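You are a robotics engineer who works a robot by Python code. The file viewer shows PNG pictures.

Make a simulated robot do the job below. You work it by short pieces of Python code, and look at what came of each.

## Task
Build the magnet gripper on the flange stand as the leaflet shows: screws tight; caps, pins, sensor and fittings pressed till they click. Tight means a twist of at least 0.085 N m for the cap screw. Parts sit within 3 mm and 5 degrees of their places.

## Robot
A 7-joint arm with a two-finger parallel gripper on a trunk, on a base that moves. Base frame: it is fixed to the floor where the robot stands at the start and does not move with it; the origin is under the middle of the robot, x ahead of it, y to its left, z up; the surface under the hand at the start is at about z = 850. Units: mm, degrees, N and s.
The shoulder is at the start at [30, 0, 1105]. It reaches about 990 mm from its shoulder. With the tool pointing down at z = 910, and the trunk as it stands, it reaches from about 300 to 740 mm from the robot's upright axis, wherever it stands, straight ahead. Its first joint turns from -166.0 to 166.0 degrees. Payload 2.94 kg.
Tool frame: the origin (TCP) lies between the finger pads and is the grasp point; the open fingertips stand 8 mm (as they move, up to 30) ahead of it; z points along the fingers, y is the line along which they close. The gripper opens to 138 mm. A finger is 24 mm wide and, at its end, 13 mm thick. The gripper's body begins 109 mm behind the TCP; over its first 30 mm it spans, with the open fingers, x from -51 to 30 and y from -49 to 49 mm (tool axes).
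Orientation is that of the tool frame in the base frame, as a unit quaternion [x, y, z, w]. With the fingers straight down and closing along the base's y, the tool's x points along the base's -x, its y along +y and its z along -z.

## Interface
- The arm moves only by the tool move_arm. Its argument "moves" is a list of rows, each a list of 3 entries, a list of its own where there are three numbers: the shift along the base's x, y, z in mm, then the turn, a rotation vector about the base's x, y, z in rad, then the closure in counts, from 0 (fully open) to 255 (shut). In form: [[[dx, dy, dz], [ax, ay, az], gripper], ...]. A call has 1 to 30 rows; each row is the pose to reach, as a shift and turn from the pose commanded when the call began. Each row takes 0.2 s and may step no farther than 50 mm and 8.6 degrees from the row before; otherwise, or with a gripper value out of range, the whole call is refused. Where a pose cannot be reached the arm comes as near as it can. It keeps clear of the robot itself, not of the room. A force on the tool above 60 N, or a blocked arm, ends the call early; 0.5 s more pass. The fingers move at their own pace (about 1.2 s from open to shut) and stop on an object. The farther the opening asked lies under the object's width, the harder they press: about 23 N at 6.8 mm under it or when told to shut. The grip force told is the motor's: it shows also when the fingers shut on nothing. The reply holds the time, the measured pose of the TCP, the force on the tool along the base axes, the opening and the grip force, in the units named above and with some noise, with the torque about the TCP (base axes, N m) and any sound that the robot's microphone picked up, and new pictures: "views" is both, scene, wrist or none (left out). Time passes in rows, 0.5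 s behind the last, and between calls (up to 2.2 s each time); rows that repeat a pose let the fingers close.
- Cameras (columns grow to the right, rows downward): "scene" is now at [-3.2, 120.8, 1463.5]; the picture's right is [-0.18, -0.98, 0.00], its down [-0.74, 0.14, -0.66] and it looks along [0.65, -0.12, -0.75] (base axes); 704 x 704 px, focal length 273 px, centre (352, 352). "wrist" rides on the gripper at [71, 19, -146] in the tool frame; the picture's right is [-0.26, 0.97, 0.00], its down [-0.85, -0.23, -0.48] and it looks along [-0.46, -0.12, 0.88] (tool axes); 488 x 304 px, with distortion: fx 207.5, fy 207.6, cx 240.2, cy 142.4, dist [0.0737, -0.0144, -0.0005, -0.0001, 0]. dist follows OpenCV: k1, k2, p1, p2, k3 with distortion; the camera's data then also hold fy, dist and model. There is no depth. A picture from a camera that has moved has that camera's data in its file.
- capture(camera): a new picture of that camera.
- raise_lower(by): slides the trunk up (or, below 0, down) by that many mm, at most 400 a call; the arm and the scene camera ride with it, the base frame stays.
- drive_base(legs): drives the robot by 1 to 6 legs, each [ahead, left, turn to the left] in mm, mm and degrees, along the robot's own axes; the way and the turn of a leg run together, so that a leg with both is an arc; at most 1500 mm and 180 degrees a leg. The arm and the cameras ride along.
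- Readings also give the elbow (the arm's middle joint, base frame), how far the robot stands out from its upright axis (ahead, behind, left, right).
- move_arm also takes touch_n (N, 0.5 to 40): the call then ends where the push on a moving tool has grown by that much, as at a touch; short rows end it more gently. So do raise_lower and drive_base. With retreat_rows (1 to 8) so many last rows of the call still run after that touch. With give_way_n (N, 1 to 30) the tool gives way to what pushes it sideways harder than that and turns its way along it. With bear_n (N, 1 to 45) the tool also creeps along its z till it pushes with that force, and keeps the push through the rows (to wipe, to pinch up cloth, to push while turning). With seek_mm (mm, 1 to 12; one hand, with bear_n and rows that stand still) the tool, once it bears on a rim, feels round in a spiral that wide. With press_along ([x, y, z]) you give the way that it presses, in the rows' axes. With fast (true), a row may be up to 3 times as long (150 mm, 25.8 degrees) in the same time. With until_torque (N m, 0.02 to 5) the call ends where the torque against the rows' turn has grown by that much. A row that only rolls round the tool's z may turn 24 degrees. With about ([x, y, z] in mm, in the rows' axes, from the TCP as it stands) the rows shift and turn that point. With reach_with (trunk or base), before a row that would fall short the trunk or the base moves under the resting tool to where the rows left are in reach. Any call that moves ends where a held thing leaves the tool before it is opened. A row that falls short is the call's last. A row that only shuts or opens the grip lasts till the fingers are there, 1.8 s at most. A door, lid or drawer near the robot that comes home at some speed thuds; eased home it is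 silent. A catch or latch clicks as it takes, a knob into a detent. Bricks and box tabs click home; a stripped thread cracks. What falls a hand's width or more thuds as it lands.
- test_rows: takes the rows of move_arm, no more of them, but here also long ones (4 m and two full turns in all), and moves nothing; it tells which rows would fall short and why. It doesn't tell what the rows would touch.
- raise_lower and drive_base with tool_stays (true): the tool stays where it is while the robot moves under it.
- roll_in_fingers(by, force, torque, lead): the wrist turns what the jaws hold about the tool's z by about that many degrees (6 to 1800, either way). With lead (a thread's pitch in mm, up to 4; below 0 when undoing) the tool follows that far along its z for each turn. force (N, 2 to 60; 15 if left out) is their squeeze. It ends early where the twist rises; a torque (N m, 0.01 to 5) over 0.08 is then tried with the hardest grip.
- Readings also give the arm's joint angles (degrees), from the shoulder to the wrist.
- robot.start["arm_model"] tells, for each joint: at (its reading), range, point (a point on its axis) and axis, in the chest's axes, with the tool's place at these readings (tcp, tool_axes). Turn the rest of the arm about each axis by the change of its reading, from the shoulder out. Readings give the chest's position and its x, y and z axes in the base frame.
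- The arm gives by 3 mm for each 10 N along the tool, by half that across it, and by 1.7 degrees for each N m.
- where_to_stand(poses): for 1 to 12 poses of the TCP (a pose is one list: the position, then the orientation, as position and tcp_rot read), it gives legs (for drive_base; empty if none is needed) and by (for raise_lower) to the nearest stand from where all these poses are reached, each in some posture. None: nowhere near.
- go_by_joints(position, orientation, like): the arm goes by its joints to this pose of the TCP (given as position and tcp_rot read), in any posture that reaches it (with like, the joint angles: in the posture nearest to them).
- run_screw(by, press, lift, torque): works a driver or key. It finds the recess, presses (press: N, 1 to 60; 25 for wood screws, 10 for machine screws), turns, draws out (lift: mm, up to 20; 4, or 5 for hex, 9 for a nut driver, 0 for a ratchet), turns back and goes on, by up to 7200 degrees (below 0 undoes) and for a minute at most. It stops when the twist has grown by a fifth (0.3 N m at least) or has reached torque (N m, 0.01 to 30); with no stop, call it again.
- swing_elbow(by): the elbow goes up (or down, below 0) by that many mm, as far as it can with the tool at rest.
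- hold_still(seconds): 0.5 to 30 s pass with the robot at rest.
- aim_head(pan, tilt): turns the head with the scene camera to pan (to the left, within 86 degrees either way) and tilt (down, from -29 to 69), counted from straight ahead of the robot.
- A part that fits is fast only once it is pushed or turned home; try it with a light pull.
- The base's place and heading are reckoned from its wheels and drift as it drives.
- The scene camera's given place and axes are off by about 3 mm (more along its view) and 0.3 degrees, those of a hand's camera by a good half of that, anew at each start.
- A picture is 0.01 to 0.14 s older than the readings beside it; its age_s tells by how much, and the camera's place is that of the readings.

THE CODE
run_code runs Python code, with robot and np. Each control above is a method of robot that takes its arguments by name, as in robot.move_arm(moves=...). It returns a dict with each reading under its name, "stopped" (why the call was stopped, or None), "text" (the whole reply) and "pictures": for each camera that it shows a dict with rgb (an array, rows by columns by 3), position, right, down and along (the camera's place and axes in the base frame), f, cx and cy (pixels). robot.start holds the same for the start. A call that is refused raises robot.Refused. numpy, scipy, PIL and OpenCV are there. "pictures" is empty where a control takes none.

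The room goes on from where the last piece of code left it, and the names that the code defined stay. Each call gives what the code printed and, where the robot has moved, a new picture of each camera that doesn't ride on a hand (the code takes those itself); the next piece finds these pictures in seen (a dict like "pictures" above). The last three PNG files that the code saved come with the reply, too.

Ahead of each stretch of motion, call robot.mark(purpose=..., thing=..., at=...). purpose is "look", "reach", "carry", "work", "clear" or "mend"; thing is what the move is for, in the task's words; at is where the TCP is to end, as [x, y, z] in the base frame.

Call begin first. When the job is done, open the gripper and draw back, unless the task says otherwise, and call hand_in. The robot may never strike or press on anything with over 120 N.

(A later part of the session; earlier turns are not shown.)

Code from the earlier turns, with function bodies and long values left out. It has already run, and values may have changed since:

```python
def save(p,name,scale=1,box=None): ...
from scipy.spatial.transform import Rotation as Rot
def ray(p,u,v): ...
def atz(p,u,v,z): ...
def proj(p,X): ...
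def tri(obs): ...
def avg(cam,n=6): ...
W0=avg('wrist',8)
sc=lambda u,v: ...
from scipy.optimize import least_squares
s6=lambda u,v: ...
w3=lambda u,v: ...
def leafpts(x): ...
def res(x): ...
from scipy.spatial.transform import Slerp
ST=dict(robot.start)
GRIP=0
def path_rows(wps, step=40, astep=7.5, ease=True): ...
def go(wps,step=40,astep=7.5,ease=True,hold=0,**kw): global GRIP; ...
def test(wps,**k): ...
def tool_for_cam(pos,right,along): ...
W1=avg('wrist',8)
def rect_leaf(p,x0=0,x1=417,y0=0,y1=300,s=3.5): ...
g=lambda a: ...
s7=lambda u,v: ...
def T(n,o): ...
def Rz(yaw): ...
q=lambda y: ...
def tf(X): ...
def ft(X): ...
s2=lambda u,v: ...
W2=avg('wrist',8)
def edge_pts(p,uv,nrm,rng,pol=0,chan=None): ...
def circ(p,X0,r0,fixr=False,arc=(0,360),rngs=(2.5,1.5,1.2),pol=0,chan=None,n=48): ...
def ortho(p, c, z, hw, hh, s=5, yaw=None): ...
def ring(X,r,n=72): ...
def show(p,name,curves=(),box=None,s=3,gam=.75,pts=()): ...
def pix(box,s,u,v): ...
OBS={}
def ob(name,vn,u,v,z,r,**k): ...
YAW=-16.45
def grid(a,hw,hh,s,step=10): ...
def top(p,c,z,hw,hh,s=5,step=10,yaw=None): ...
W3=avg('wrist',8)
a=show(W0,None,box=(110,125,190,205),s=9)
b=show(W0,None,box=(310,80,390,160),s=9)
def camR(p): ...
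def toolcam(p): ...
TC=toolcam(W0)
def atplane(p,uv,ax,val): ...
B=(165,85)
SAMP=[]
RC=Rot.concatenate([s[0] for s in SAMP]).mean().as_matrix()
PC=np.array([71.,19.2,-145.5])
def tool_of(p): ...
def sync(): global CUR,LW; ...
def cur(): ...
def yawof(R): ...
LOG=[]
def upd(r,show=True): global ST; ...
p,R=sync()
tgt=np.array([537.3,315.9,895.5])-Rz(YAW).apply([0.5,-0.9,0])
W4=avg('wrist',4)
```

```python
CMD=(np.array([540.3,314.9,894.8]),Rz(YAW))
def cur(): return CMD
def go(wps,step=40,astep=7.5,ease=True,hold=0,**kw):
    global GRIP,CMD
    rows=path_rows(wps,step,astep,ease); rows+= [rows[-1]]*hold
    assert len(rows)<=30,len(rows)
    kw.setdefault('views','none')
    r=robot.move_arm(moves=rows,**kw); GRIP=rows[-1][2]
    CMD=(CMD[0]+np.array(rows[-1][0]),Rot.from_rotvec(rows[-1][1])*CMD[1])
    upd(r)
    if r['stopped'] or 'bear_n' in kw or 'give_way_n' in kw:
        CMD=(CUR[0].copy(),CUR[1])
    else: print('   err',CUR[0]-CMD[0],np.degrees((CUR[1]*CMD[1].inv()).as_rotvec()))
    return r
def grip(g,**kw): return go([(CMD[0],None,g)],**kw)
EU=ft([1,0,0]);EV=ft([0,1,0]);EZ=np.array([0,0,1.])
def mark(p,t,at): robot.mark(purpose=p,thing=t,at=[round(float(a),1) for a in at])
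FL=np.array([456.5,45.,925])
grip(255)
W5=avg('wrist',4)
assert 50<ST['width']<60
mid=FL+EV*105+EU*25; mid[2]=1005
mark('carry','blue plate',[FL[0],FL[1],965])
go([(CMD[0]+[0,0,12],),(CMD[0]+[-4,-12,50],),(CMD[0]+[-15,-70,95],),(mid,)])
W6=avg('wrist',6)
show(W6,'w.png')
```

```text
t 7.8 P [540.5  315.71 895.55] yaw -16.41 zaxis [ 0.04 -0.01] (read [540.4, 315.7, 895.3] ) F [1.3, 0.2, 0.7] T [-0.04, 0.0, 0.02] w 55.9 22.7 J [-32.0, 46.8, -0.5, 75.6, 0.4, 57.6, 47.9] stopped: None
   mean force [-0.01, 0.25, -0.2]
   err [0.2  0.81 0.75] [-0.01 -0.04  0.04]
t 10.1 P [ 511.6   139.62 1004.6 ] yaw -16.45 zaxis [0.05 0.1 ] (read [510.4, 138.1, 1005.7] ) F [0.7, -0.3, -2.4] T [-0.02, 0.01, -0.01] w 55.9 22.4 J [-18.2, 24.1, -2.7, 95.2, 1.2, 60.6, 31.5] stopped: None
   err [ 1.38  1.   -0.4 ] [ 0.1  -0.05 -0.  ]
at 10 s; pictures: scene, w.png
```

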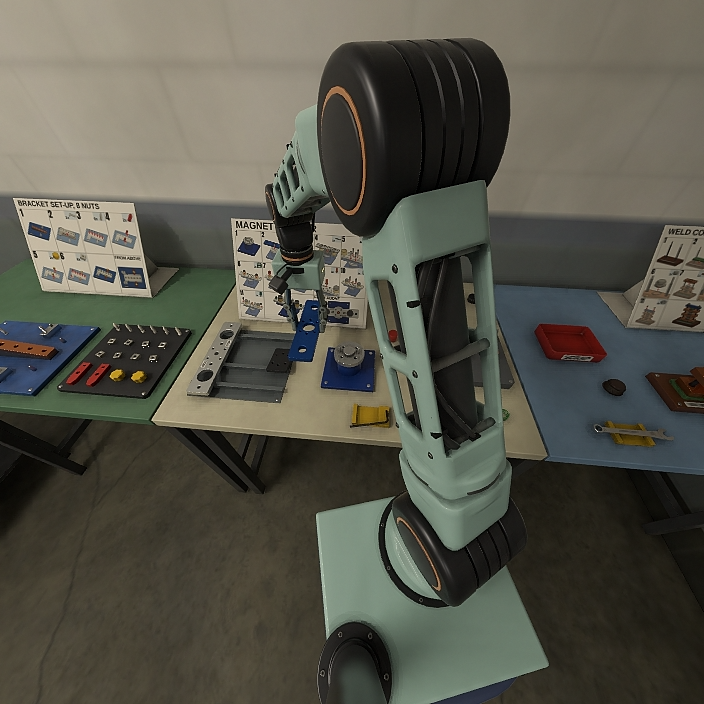

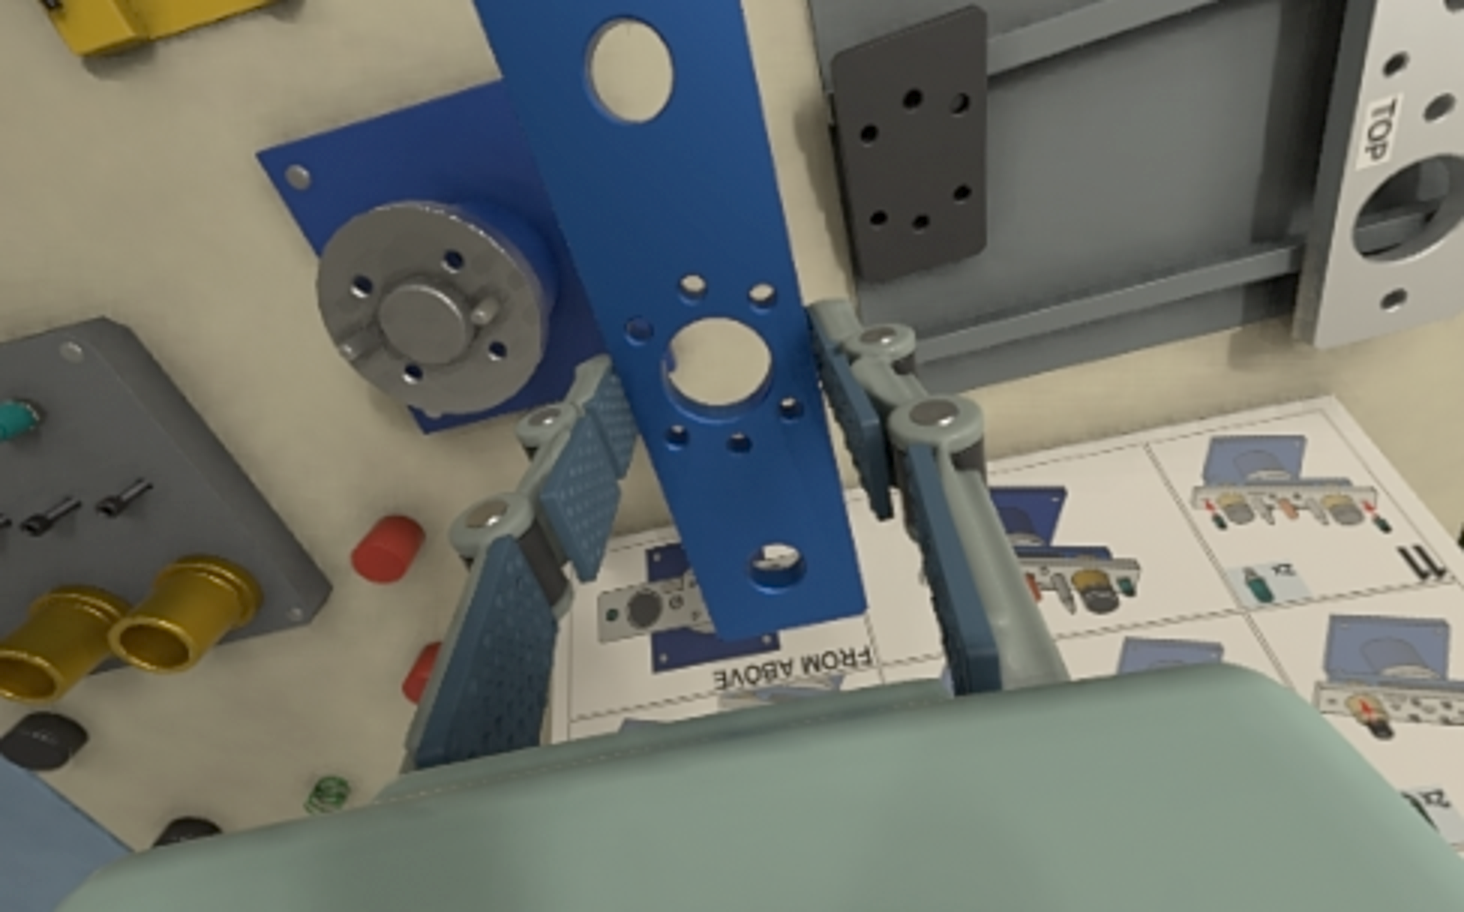

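```python
def arc(c,r,a0=0,a1=360,n=36):
    th=np.radians(a0+(np.arange(n)+.5)*(a1-a0)/n)
    return np.array(c,float)+r*np.stack([np.cos(th),np.sin(th),0*th],1),np.stack([-np.sin(th),np.cos(th),0*th],1)
def seg(a,b,n=20):
    a=np.array(a,float);b=np.array(b,float); t=(np.arange(n)+.5)/n
    return a+t[:,None]*(b-a),np.tile((b-a)/np.linalg.norm(b-a),(n,1))
def place(cs,x,y,z,yaw,tx=0,ty=0,base=None):
    R=Rot.from_euler('z',yaw,degrees=True)*Rot.from_rotvec(np.radians([tx,ty,0]))
    return [(R.apply(c[0])+[x,y,z],R.apply(c[1]))+tuple(c[2:]) for c in cs]
def fit(views,model,par,free,rngs=(2.5,1.5,1.2),verbose=True):
    # model(par)-> list of (points,tangents[,chan]); outward normal = tangent turned clockwise seen from above
    par=dict(par); views=views if isinstance(views,list) else [views]
    def mk(x): d=dict(par); d.update(zip(free,x)); return d
    x=np.array([par[k] for k in free],float)
    for rng in rngs:
        E=[]
        for p in views:
            Es=[]
            for c in model(mk(x)):
                uv=proj(p,c[0]); t=proj(p,c[0]+.05*c[1])-uv; nr=np.stack([-t[:,1],t[:,0]],1); nr/=np.linalg.norm(nr,axis=1)[:,None]
                e,st=edge_pts(p,uv,nr,rng,0,c[2] if len(c)>2 else None)
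                Es.append((e,nr,np.sqrt(np.minimum(st/max(np.percentile(st,70),8),1))))
            E.append([np.concatenate(z) for z in zip(*Es)])
        def f(x):
            P=np.concatenate([c[0] for c in model(mk(x))])
            return np.concatenate([((proj(p,P)-e)*nr).sum(1)*w for p,(e,nr,w) in zip(views,E)])
        r=least_squares(f,x,loss='soft_l1',f_scale=.2); x=r.x
    out=mk(x)
    if verbose: print({k:round(float(out[k]),2) for k in free},'rms %.2f med %.2f'%(np.sqrt(np.mean(r.fun**2)),np.median(np.abs(r.fun))))
    return out
def curves(model,par): return [c[0] for c in model(par)]
H4=[(a*17.68,b*17.68) for a in(-1,1) for b in(-1,1)]
def m_blue(P):
    cs=[arc((0,0,0),P['rb'],n=60),arc((P['L'],0,0),P['rc']),arc((-P['L'],0,0),P['rc'])]
    cs+=[arc((a*P['s'],b*P['s'],0),P['rs'],n=12) for a,b in H4+[(25,0),(-25,0)]]
    cs+=[seg((-75,-P['w'],0),(-20,-P['w'],0)),seg((-20,P['w'],0),(-65,P['w'],0)),seg((30,-P['w'],0),(95,-P['w'],0)),seg((95,P['w'],0),(40,P['w'],0))]
    return place(cs,P['x'],P['y'],P['z'],P['yaw'],P['tx'],P['ty'])
p6,R6=tool_of(W6)
c0=atz(W6,*w3(717,368),984.5)
PB=dict(x=c0[0],y=c0[1],z=984.5,yaw=YAW,tx=0,ty=0,rb=16,rc=10,rs=3.3,L=76,w=28,s=1)
PB=fit(W6,m_blue,PB,['x','y','z','yaw','ty','rb','rc','rs','L','s'])
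print('in tool',R6.inv().apply(np.array([PB['x'],PB['y'],PB['z']])-p6),PB['yaw']-yawof(R6))
def m_fl(P):
    cs=[arc((0,0,0),P['R'],150,420,n=80)]+[arc((a*P['s'],b*P['s'],0),P['rs'],n=12) for a,b in H4]
    return place(cs,P['x'],P['y'],P['z'],P['yaw'])
hs=[atz(W6,*w3(*uv),922) for uv in [(362,286),(454,259),(497,350),(413,372)]]; c=np.mean(hs,0); print(hs,c,np.linalg.norm(hs[0]-hs[2]),np.linalg.norm(hs[1]-hs[3]))
PF=dict(x=c[0],y=c[1],z=922,yaw=YAW,R=42,rs=3,s=1)
show(W6,'w.png',curves(m_blue,PB)+curves(m_fl,PF),box=(80,0,300,220),s=6)
save(top(W6,c,922,60,60,9),'o.png')
```

```text
{'x': 509.1, 'y': 139.51, 'z': 983.07, 'yaw': -16.51, 'ty': 0.16, 'rb': 16.01, 'rc': 9.94, 'rs': 2.8, 'L': 76.25, 's': 1.03} rms 0.32 med 0.12
in tool [ 2.37 -0.85 21.53] -0.0598014753813807
[array([435.98,  33.54, 922.  ]), array([445.49,  68.32, 922.  ]), array([479.46,  57.86, 922.  ]), array([469.71,  24.23, 922.  ])] [457.66  45.99 922.  ] 49.81560874555422 50.30839894781392
at 10 s; pictures: w.png, o.png
```

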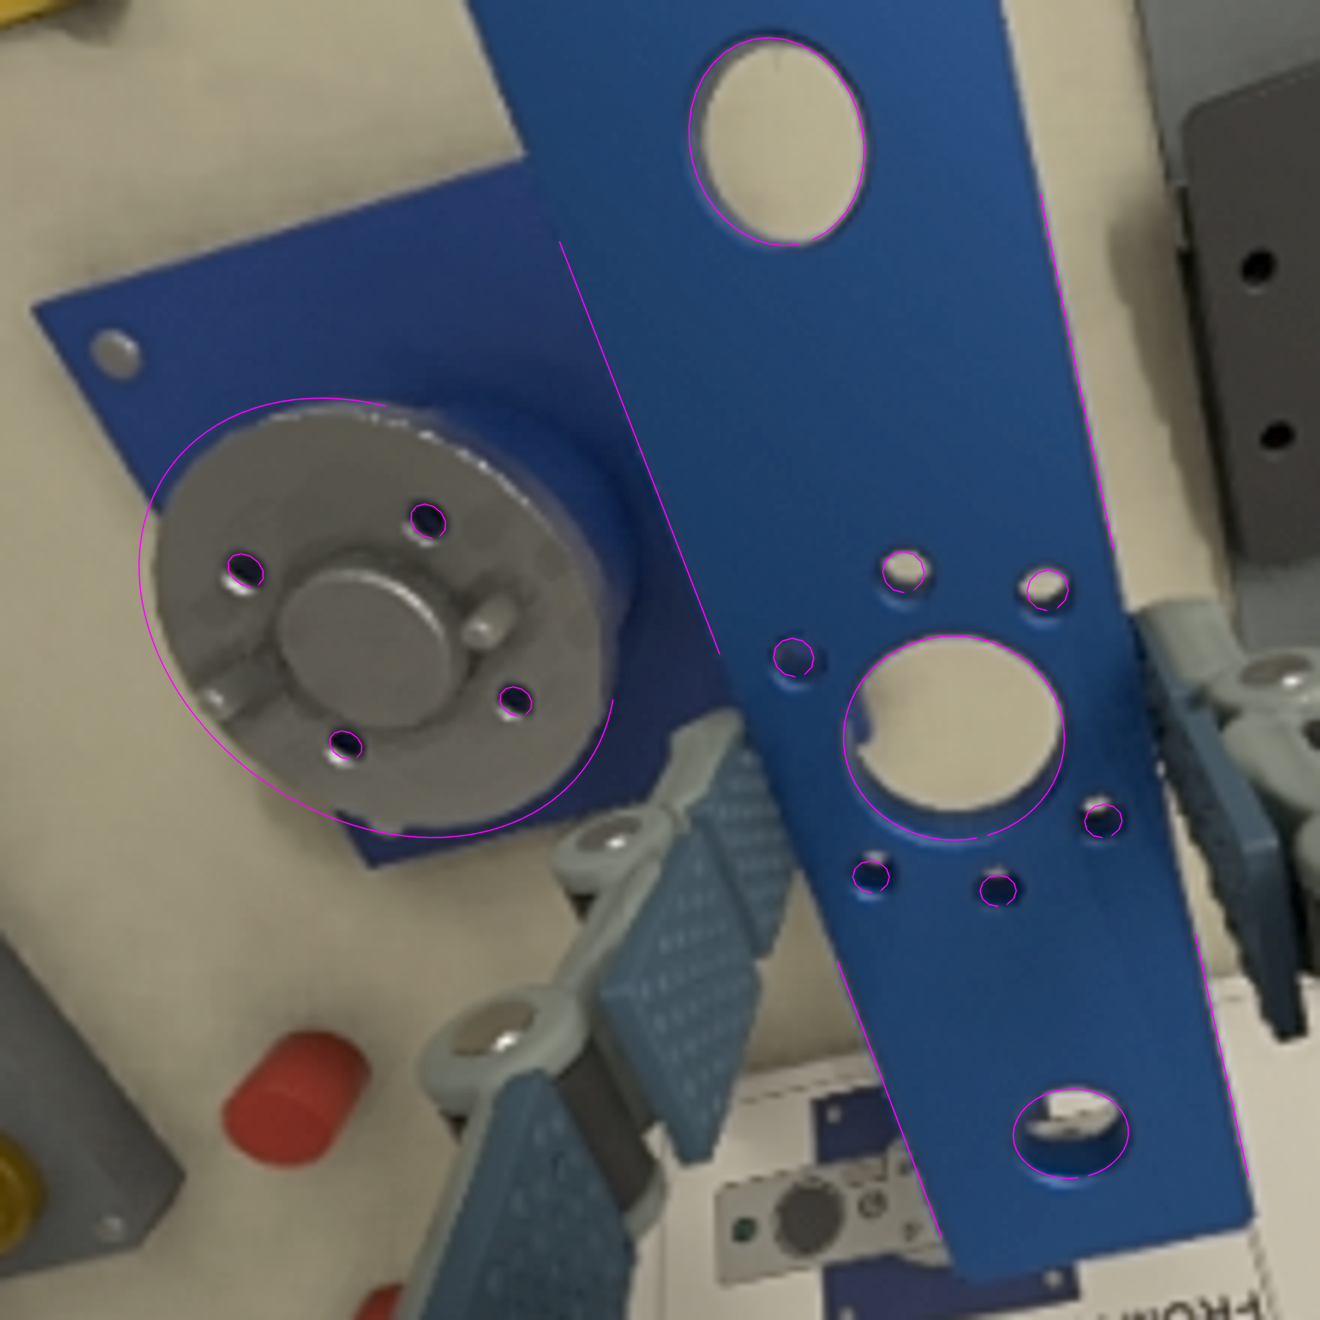

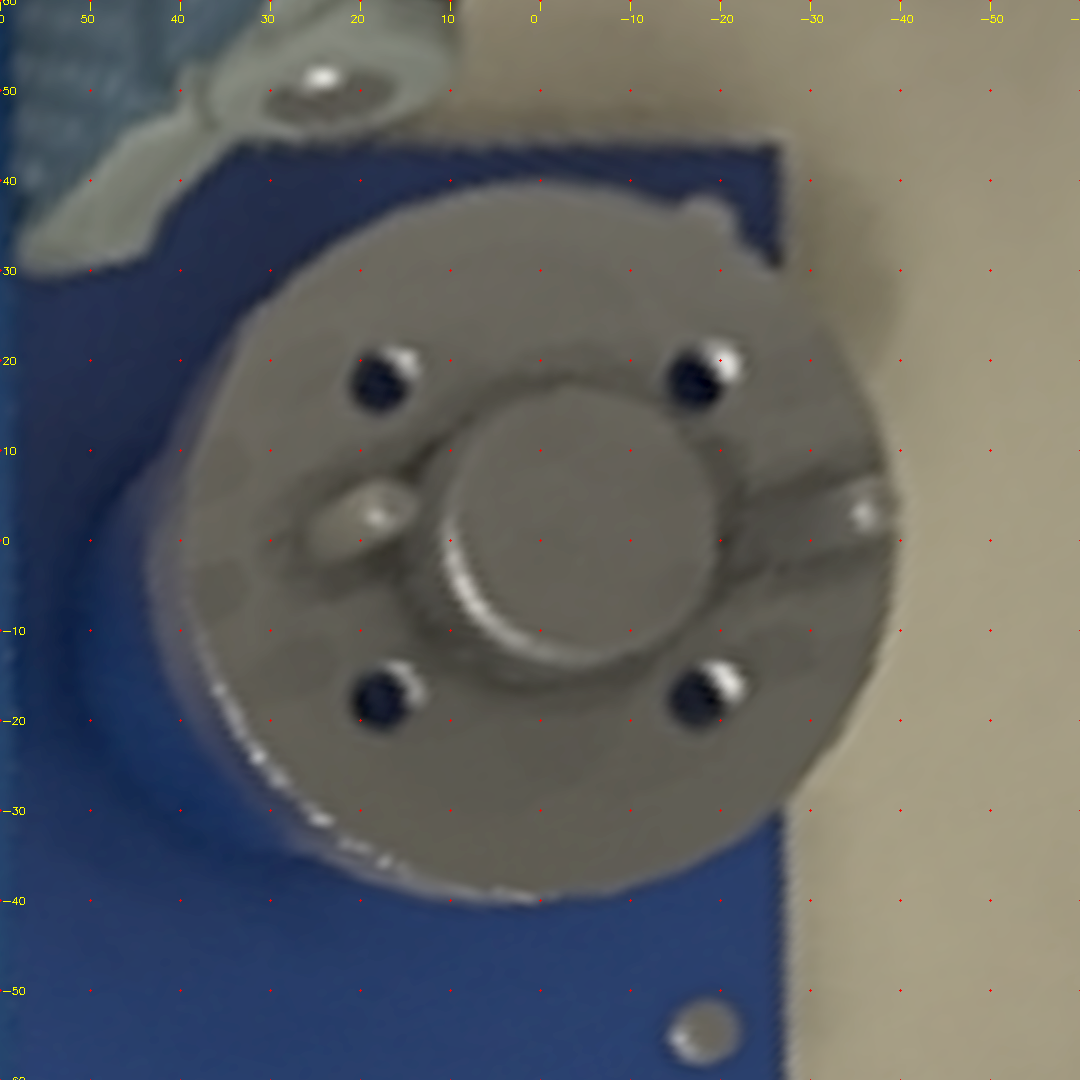

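```python
PF=fit(W6,m_fl,dict(PF,R=39.7),['x','y','R'])
DEL=np.array([-1.0,0.85,0])
def corr(p):
    if 'pos0' not in p: p['pos0']=np.array(p['position'])
    R=Rot.from_matrix(camR(p)@RC.T); p['position']=p['pos0']+R.apply(DEL); return p
def tool_of(p):
    R=Rot.from_matrix(camR(p)@RC.T); return p.get('pos0',p['position'])-R.apply(PC),R
def look(n=5): return corr(avg('wrist',n))
for w in (W0,W2,W3,W4,W5,W6): corr(w)
PF=fit(W6,m_fl,PF,['x','y','R'])
PB=fit(W6,m_blue,PB,['x','y','z','yaw','ty','rb','rc','rs','L','s'])
hold=R6.inv().apply(np.array([PB['x'],PB['y'],PB['z']])-p6); print(hold)
def m_base(P):
    cs=[seg((-P['a'],P['a']*.2,0),(-P['a'],-P['a']*.95,0)),seg((-P['a']*.95,-P['a'],0),(-P['a']*.3,-P['a'],0)),seg((P['a'],-P['a']*.95,0),(P['a'],-P['a']*.1,0))]
    return place(cs,P['x'],P['y'],P['z'],P['yaw'])
Pb=fit(W6,m_base,dict(x=PF['x'],y=PF['y'],z=860,yaw=YAW,a=70),['z','a','yaw'],rngs=(4,2,1.2))
FL=np.array([PF['x'],PF['y'],922.])
Rp=Rz(YAW+90); tgt=FL-Rp.apply(hold)*[1,1,0]; tgt[2]=976
go([((CMD[0]+tgt)/2+[0,0,10],Rz(YAW+55)),(tgt,Rp)],astep=8.4)
W7=look()
show(W7,'w.png')
```

```text
{'x': 457.54, 'y': 46.36, 'R': 40.03} rms 0.23 med 0.08
{'x': 458.74, 'y': 46.89, 'R': 40.03} rms 0.23 med 0.08
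{'x': 510.2, 'y': 140.07, 'z': 983.07, 'yaw': -16.51, 'ty': 0.02, 'rb': 15.94, 'rc': 9.95, 'rs': 2.55, 'L': 76.16, 's': 1.04} rms 0.30 med 0.10
[ 1.48 -0.   21.53]
{'z': 859.2, 'a': 69.27, 'yaw': -16.58} rms 0.21 med 0.15
t 13.0 P [459.56  48.89 976.66] yaw 73.43 zaxis [0.08 0.  ] (read [458.9, 47.6, 975.9] ) F [-0.7, -0.5, -3.0] T [-0.01, -0.04, 0.01] w 55.9 22.9 J [3.2, 17.0, 11.0, 111.8, -4.1, 51.5, -63.5] stopped: None
   err [0.41 0.58 0.66] [ 0.   -0.08 -0.12]
at 13 s; pictures: scene, w.png
```

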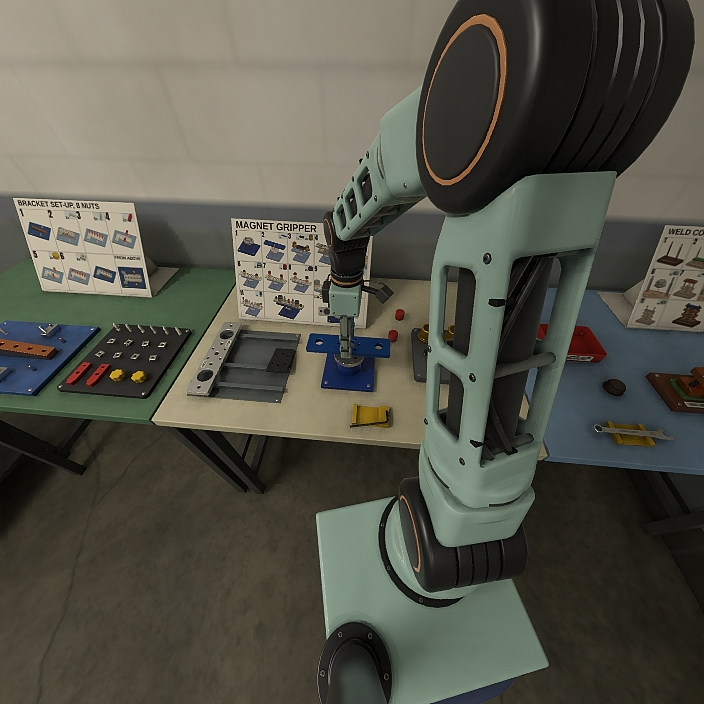

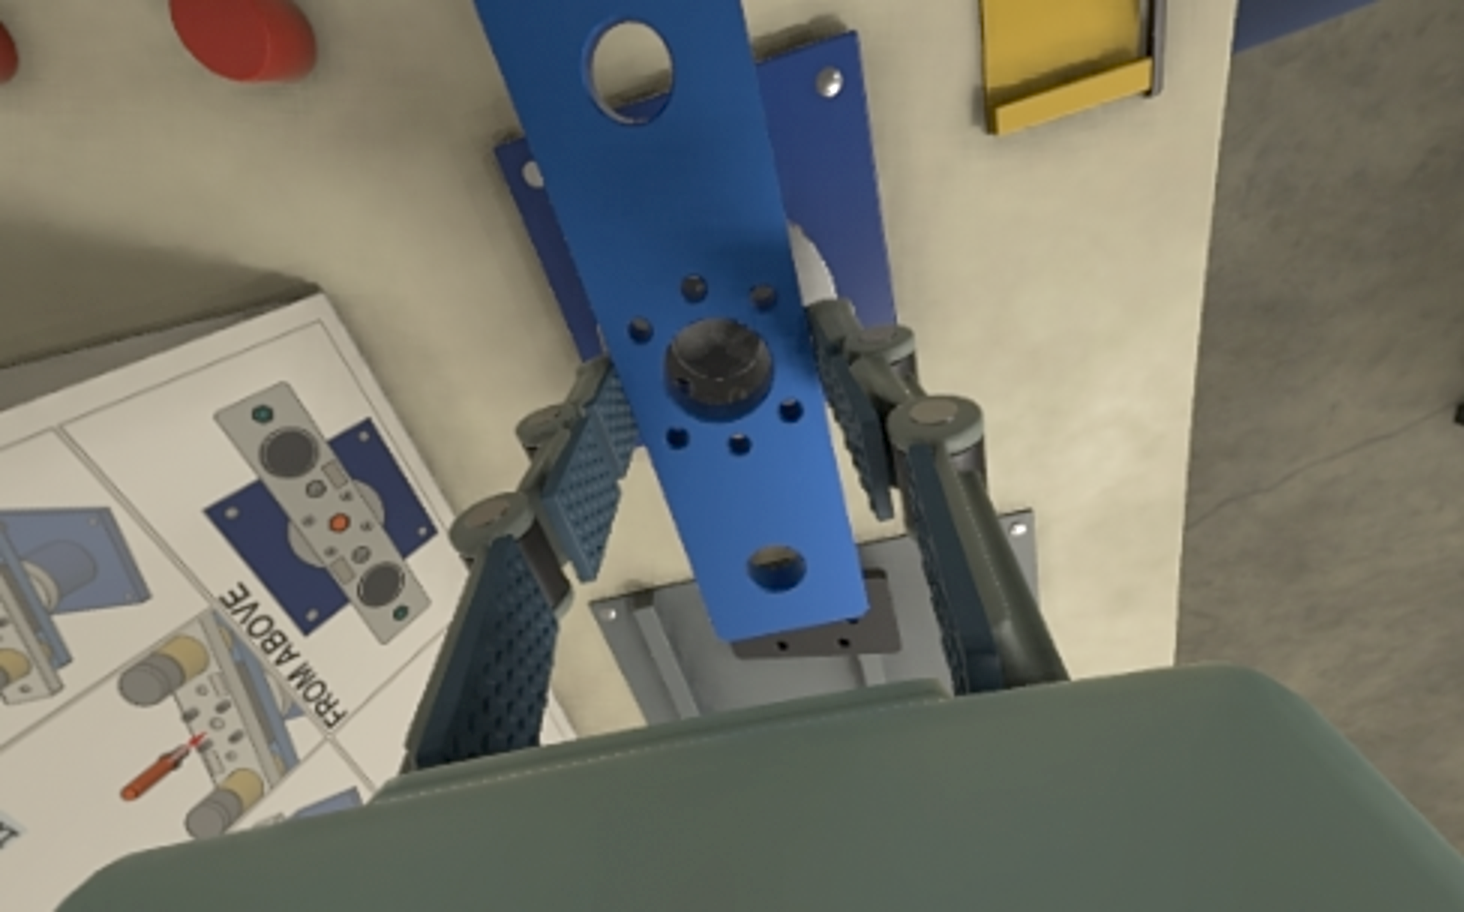

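```python
A=69.3
def m_st7(P):
    cs=[seg((-A,5,0),(-A,-66,0)),seg((-66,-A,0),(-38,-A,0),12),seg((A,-66,0),(A,10,0)),seg((60,-A,0),(67,-A,0),4)]
    return place(cs,P['x'],P['y'],P['z'],P['yaw'])+place([arc((0,0,0),40,190,225,10)],P['x'],P['y'],P['z']+62.8,P['yaw'])
P7=fit(W7,m_st7,dict(x=FL[0],y=FL[1],z=859.2,yaw=YAW),['x','y','yaw'],rngs=(4,2,1.2))
P7b=fit(W7,m_st7,P7,['x','y','yaw','z'],rngs=(2,1.2))
p7,R7=tool_of(W7); c0=p7+R7.apply(hold)
PB7=fit(W7,m_blue,dict(PB,x=c0[0],y=c0[1],z=c0[2],yaw=YAW+90),['x','y','z','yaw','ty'])
print('plate-flange',tf([PB7['x']-P7['x'],PB7['y']-P7['y'],0]))
bs=place([arc((0,0,8),15.5),arc((0,25,16),1),arc((0,-25,16),1)]+[arc((a,b,0),3) for a,b in H4],P7['x'],P7['y'],922,P7['yaw'])
show(W7,'w.png',curves(m_st7,P7)+[b[0] for b in bs],box=(155,0,315,160),s=8,gam=.55)
```

```text
{'x': 458.07, 'y': 45.61, 'yaw': -16.01} rms 0.37 med 0.23
{'x': 458.07, 'y': 45.65, 'yaw': -16.07, 'z': 860.35} rms 0.32 med 0.18
{'x': 459.12, 'y': 48.01, 'z': 956.03, 'yaw': 73.41, 'ty': 0.12} rms 0.36 med 0.20
plate-flange [0.33 2.59 0.  ]
at 13 s; pictures: w.png
```

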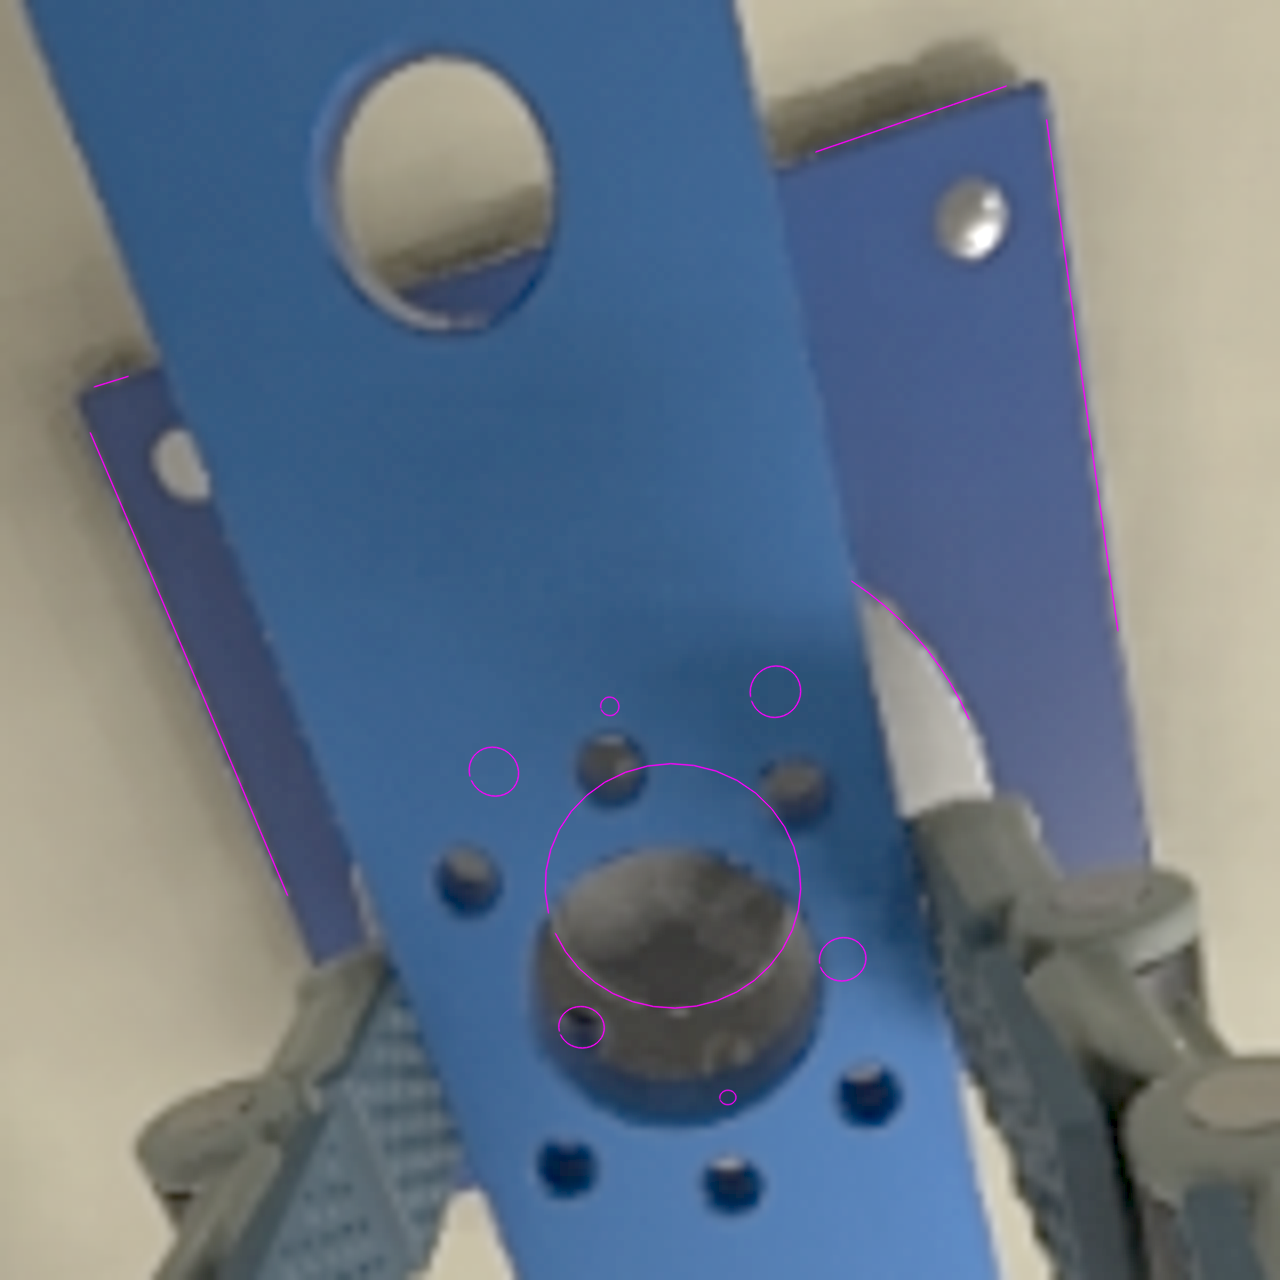

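```python
t0=CMD[0]-2.5*EV-0.3*EU
r=go([(t0+[0,0,-4],Rz(YAW+90.2)),(t0+[0,0,-25],)],touch_n=7,step=6)
W8=look()
show(W8,'w.png',box=(155,0,315,160),s=6,gam=.55)
```

```text
t 14.9 P [459.47  47.29 955.45] yaw 73.89 zaxis [0.01 0.04] (read [458.1, 46.3, 954.8] ) F [-0.3, 0.9, -2.4] T [0.05, -0.03, -0.03] w 55.9 22.8 J [3.2, 18.9, 10.9, 113.2, -4.6, 48.2, -63.6] stopped: stopped in row 6: the force on the tool changed by as much as was asked; the commanded pose now lies on the row's line, as far along as the tool got
   stopped in row 6 the force on the tool changed by as much as was asked; the commanded pose now lies on the row's line, as far along as the tool got
at 15 s; pictures: scene, w.png
```

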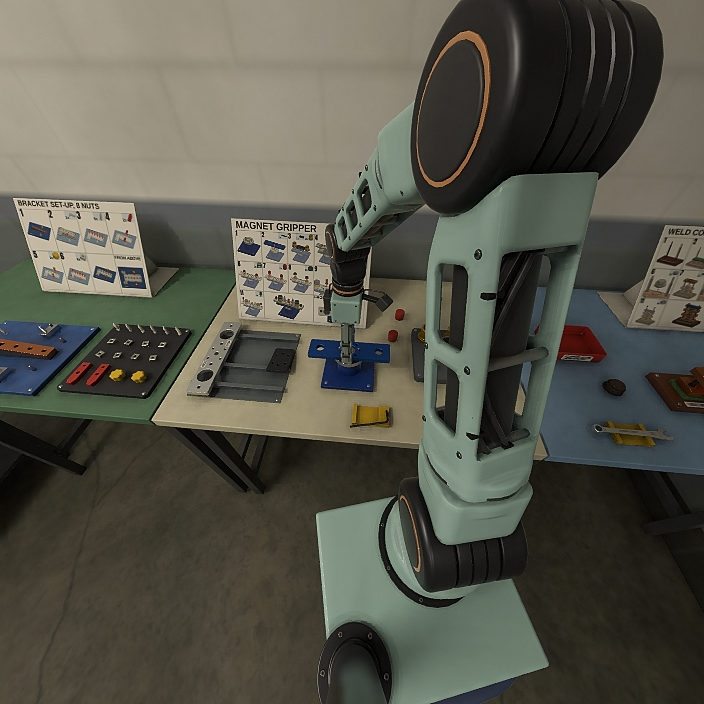

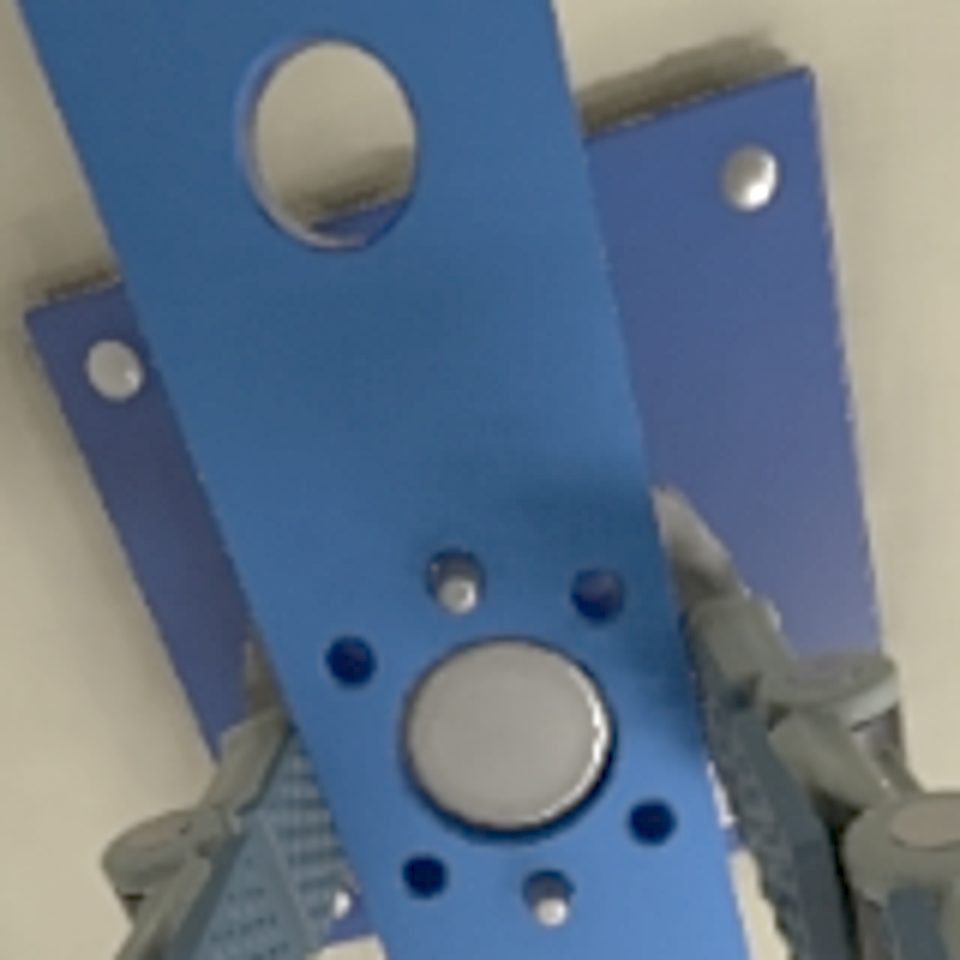

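```python
def go(wps,step=40,astep=7.5,ease=True,hold=0,**kw):
    global GRIP,CMD
    rows=path_rows(wps,step,astep,ease); rows+= [rows[-1]]*hold
    assert len(rows)<=30,len(rows)
    kw.setdefault('views','none')
    r=robot.move_arm(moves=rows,**kw); GRIP=rows[-1][2]
    C0=CMD; CMD=(CMD[0]+np.array(rows[-1][0]),Rot.from_rotvec(rows[-1][1])*CMD[1])
    upd(r)
    if r['stopped'] and "on the row's line" in r['stopped'] and 'retreat_rows' not in kw and 'bear_n' not in kw:
        pts=[np.zeros(3)]+[np.array(x[0]) for x in rows]; best=None
        for i in range(len(rows)):
            d=pts[i+1]-pts[i]; f=np.clip((CUR[0]-C0[0]-pts[i])@d/max(d@d,1e-9),0,1); X=C0[0]+pts[i]+f*d
            if best is None or np.linalg.norm(X-CUR[0])<best[0]: best=(np.linalg.norm(X-CUR[0]),X,i)
        CMD=(best[1],Rot.from_rotvec(rows[best[2]][1])*C0[1]); GRIP=rows[best[2]][2]
    elif r['stopped'] or 'bear_n' in kw or 'give_way_n' in kw:
        CMD=(CUR[0].copy(),CUR[1])
    print('   err',CUR[0]-CMD[0],np.degrees((CUR[1]*CMD[1].inv()).as_rotvec()))
    return r
CMD=(np.array([t0[0],t0[1],955.2]),Rz(YAW+90.2))
def m_sp(P,holes=None,edges=True):
    hs=H4+[(25,0),(-25,0)]
    cs=[arc((a,b,0),P['rs'],n=14) for i,(a,b) in enumerate(hs) if holes is None or i in holes]
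    L,w=P['L'],P['w']
    if edges: cs+=[seg((-L+6,-w,0),(L-6,-w,0)),seg((L,-w+6,0),(L,w-6,0)),seg((L-6,w,0),(-L+6,w,0)),seg((-L,w-6,0),(-L,-w+6,0))]
    return place(cs,P['x'],P['y'],P['z'],P['yaw'],P['tx'],P['ty'])
px=[(869,133),(961,102),(879,217),(962,193),(921,221),(912,98)]
loc=np.array([(-17.68,-17.68,0),(-17.68,17.68,0),(17.68,-17.68,0),(17.68,17.68,0),(25,0,0),(-25,0,0)])
def pnp(obs,x0):
    def f(x):
        R=Rot.from_euler('z',x[3],degrees=True)*Rot.from_rotvec(np.radians([x[4],x[5],0]))
        return np.concatenate([(proj(p,R.apply(l)+x[:3])-np.array(u)).ravel() for p,l,u in obs])
    r=least_squares(f,x0); print(r.x,np.abs(r.fun).max()); return r.x
x=pnp([(W6,loc,[w3(*u) for u in px]),(W3,loc[[0,1,2,5]],[OBS[k]['W3'] for k in('k1','k3','k4','k2')]),(W2,loc[[0,1,2,3,5]],[OBS[k]['W2'] for k in('k1','k3','k4','k6','k2')])],[515,232,868,-12,0,10])
PS=dict(x=x[0],y=x[1],z=x[2],yaw=x[3],tx=x[4],ty=x[5],rs=3.2,L=44,w=28)
PS=fit(W6,m_sp,PS,['x','y','z','yaw','ty','L','w','rs'],rngs=(3,1.5,1.2))
a=show(W6,None,curves(m_sp,PS),box=(260,0,350,105),s=8,gam=.5)
b=show(W3,None,curves(m_sp,PS),box=(100,75,190,180),s=8,gam=.5)
save(np.hstack([a,b]),'w.png')
```

```text
[516.44 232.55 868.22 -15.59   1.45   9.75] 1.2024272939033551
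{'x': 517.54, 'y': 232.33, 'z': 866.25, 'yaw': -15.34, 'ty': 11.23, 'L': 49.08, 'w': 28.25, 'rs': 3.08} rms 0.30 med 0.19
at 15 s; pictures: w.png
```

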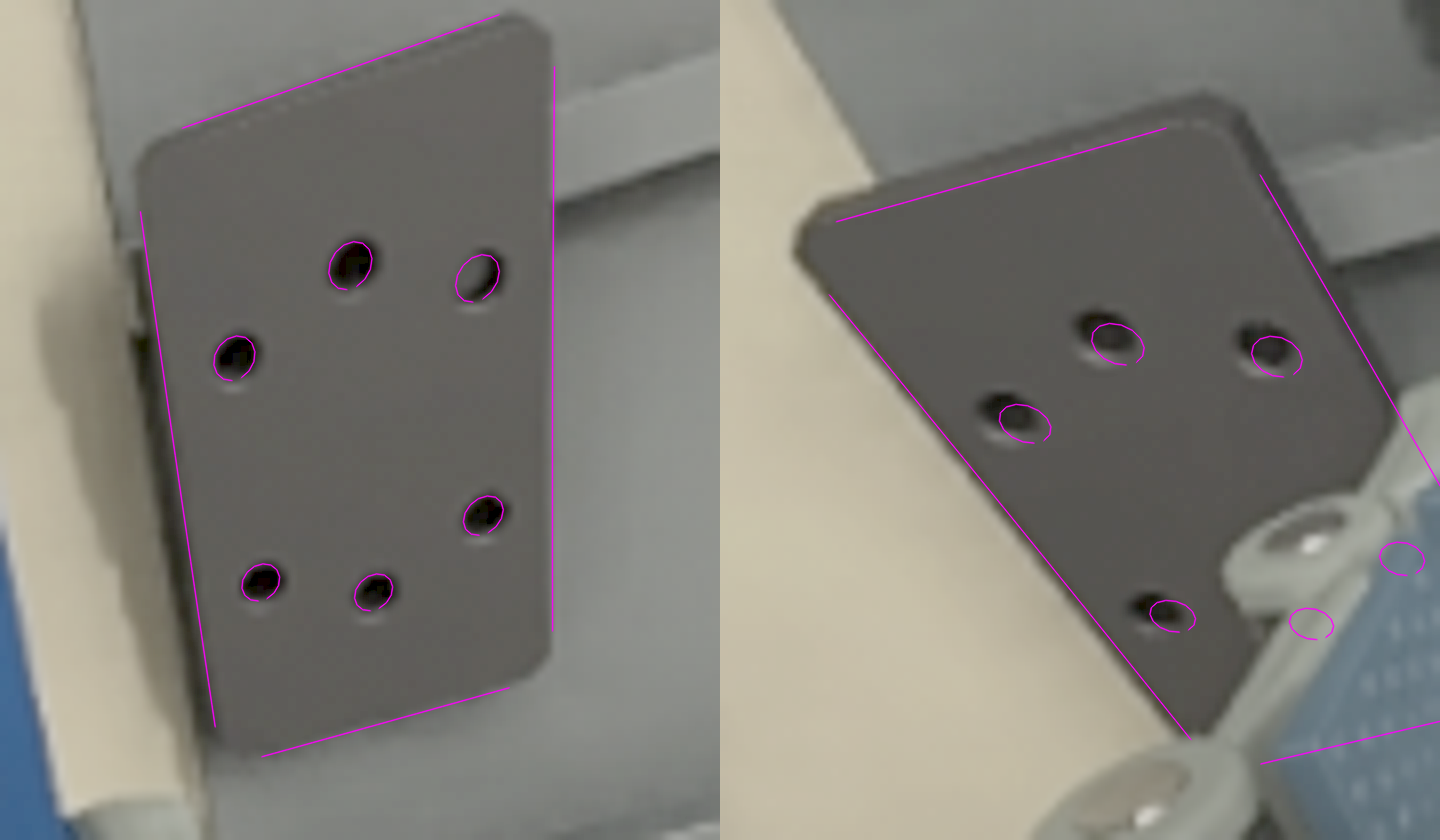

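```python
mark('clear','blue plate',CMD[0]+[0,0,35])
go([(CMD[0]+[0,0,-1],None,255),(CMD[0]+[0,0,-1],None,126)],hold=1)
W9=look(3)
Rs=Rot.from_euler('z',-15.5,degrees=True)*Rot.from_euler('y',10,degrees=True)*Rot.from_quat([0,1,0,0])
SP=np.array([517,232.4,867.5]); zs=Rs.apply([0,0,1]); print(zs)
hov=SP-zs*(28.5+25)
mark('reach','spacer',SP-zs*23.5)
sl=Slerp([0,1],Rot.concatenate([CMD[1],Rs]))
c=CMD[0].copy()
go([(c+[0,0,30],),(c+(hov-c)*[.45,.45,0]+[0,0,42],sl(.55)),(hov-zs*35-EV*12,sl(.92)),(hov,Rs)],astep=8.4)
W10=look()
show(W10,'w.png',curves(m_sp,PS),box=(155,40,315,190),s=8,gam=.55)
show(W9,'w9.png',box=(155,0,315,200),s=4,gam=.55)
```

```text
t 15.7 P [458.37  45.56 954.45] yaw 73.83 zaxis [0.1  0.16] (read [457.4, 45.4, 954.0] ) F [-0.2, -0.1, -0.5] T [0.01, -0.01, 0.0] w 69.5 0.0 J [3.4, 19.0, 10.9, 113.4, -4.5, 48.0, -63.8] stopped: None
   mean force [-0.5, -0.24, -0.18]
   err [ 0.22 -0.44  0.25] [ 0.16 -0.1   0.08]
[-0.17  0.05 -0.98]
t 18.8 P [525.92 229.36 920.13] yaw -15.59 zaxis [-9.93  2.53] (read [525.9, 229.7, 919.3] ) F [-0.9, 0.4, 0.1] T [-0.02, -0.04, -0.01] w 69.5 0.1 J [-22.2, 43.0, -0.6, 79.3, 7.0, 66.2, 33.9] stopped: None
   err [-0.03 -0.56 -0.06] [-0.14  0.35 -0.04]
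at 19 s; pictures: scene, w.png, w9.png
```

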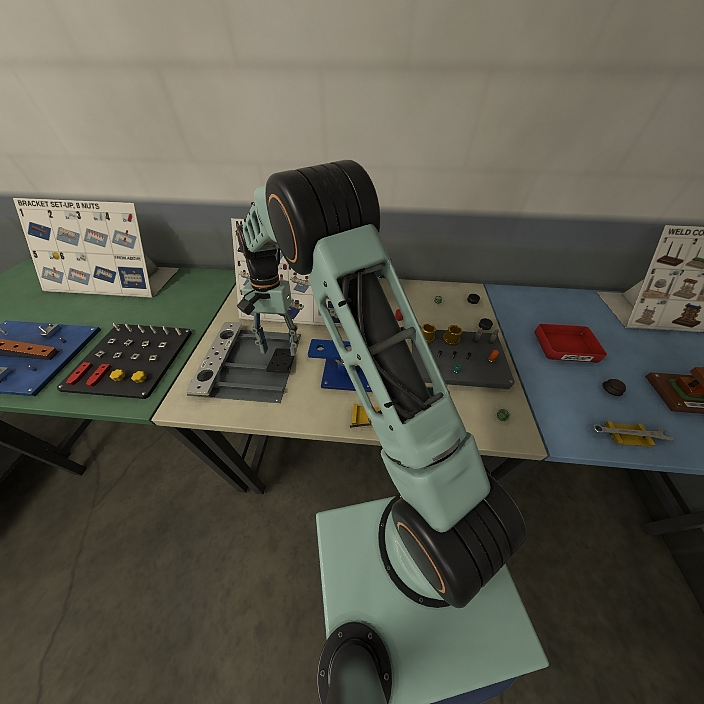

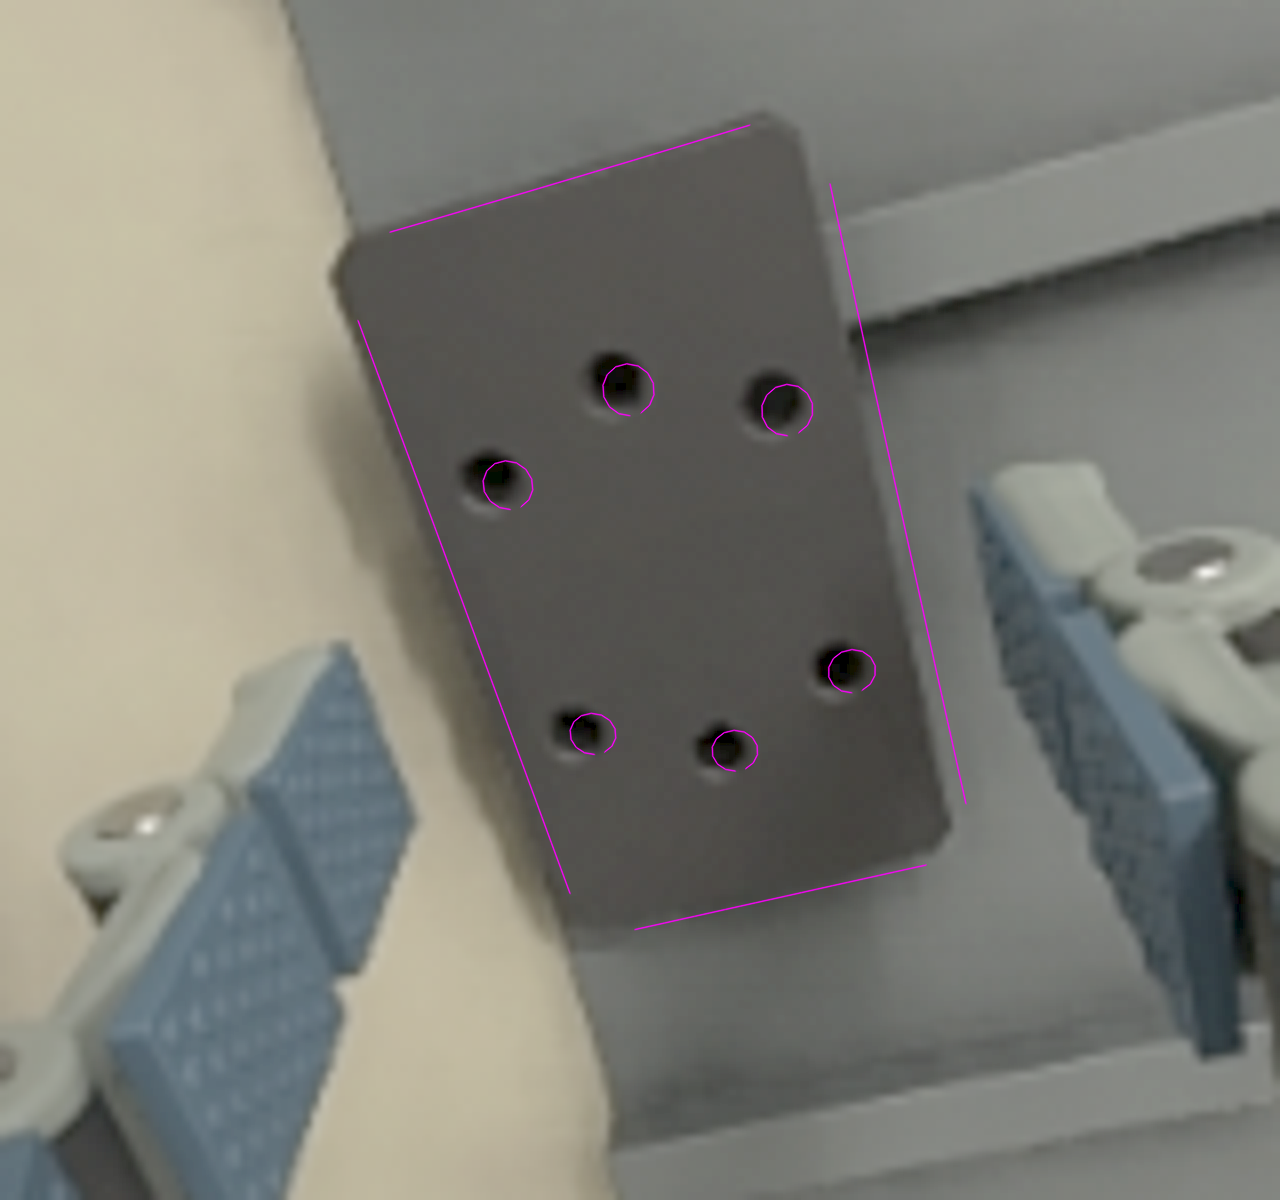

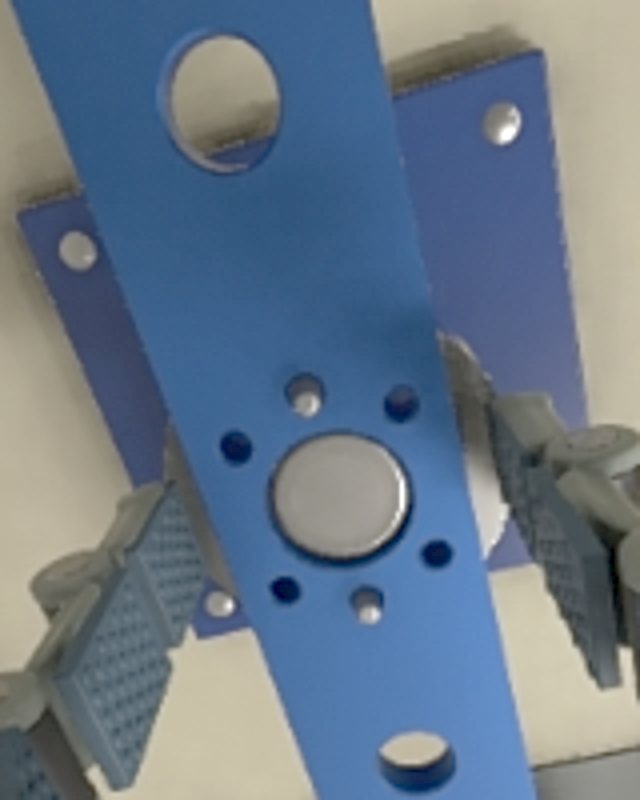

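```python
def m_sp(P,holes=None,edges=True):
    hs=H4+[(25,0),(-25,0)]
    cs=[arc((a*P['s'],b*P['s'],0),P['rs'],n=14) for i,(a,b) in enumerate(hs) if holes is None or i in holes]
    L,w,t=P['L'],P['w'],P['t']
    if edges: cs+=[seg((-L+6,-w,0),(P.get('e',L-6),-w,0)),seg((L,-w+6,0),(L,w-6,0)),seg((P.get('e',L-6),w,0),(-L+6,w,0)),seg((-L,w-6,-t),(-L,-w+6,-t))]
    return place(cs,P['x'],P['y'],P['z'],P['yaw'],P['tx'],P['ty'])
PS=dict(PS,t=6,s=1,tx=0,L=48,w=28,z=867.5,x=516.5,y=231)
PS=fit(W10,m_sp,PS,['x','y','z','yaw','ty','L','rs','s'],rngs=(3,1.5,1.2))
PS=fit(W10,m_sp,PS,['x','y','z','yaw','ty','tx','L','rs','s'],rngs=(1.2,))
p,R=tool_of(W10); print(R.inv().apply(np.array([PS['x'],PS['y'],PS['z']])-p))
def edge_sp(t): return [c[0] for c in place([seg((-PS['L'],22,-t),(-PS['L'],-22,-t)),seg((-42,28,-t),(0,28,-t))],PS['x'],PS['y'],PS['z'],PS['yaw'],PS['tx'],PS['ty'])]
b=show(W3,None,edge_sp(0)+edge_sp(6)+curves(m_sp,PS)[:6],box=(100,75,190,150),s=12,gam=.5)
save(b,'w.png')
```

```text
{'x': 515.92, 'y': 230.97, 'z': 866.99, 'yaw': -15.51, 'ty': 9.27, 'L': 48.13, 'rs': 3.17, 's': 1.0} rms 0.30 med 0.18
{'x': 516.02, 'y': 230.95, 'z': 866.39, 'yaw': -15.53, 'ty': 9.28, 'tx': -1.67, 'L': 48.28, 'rs': 3.19, 's': 1.0} rms 0.27 med 0.17
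[ 0.2  -0.92 54.66]
at 19 s; pictures: w.png
```

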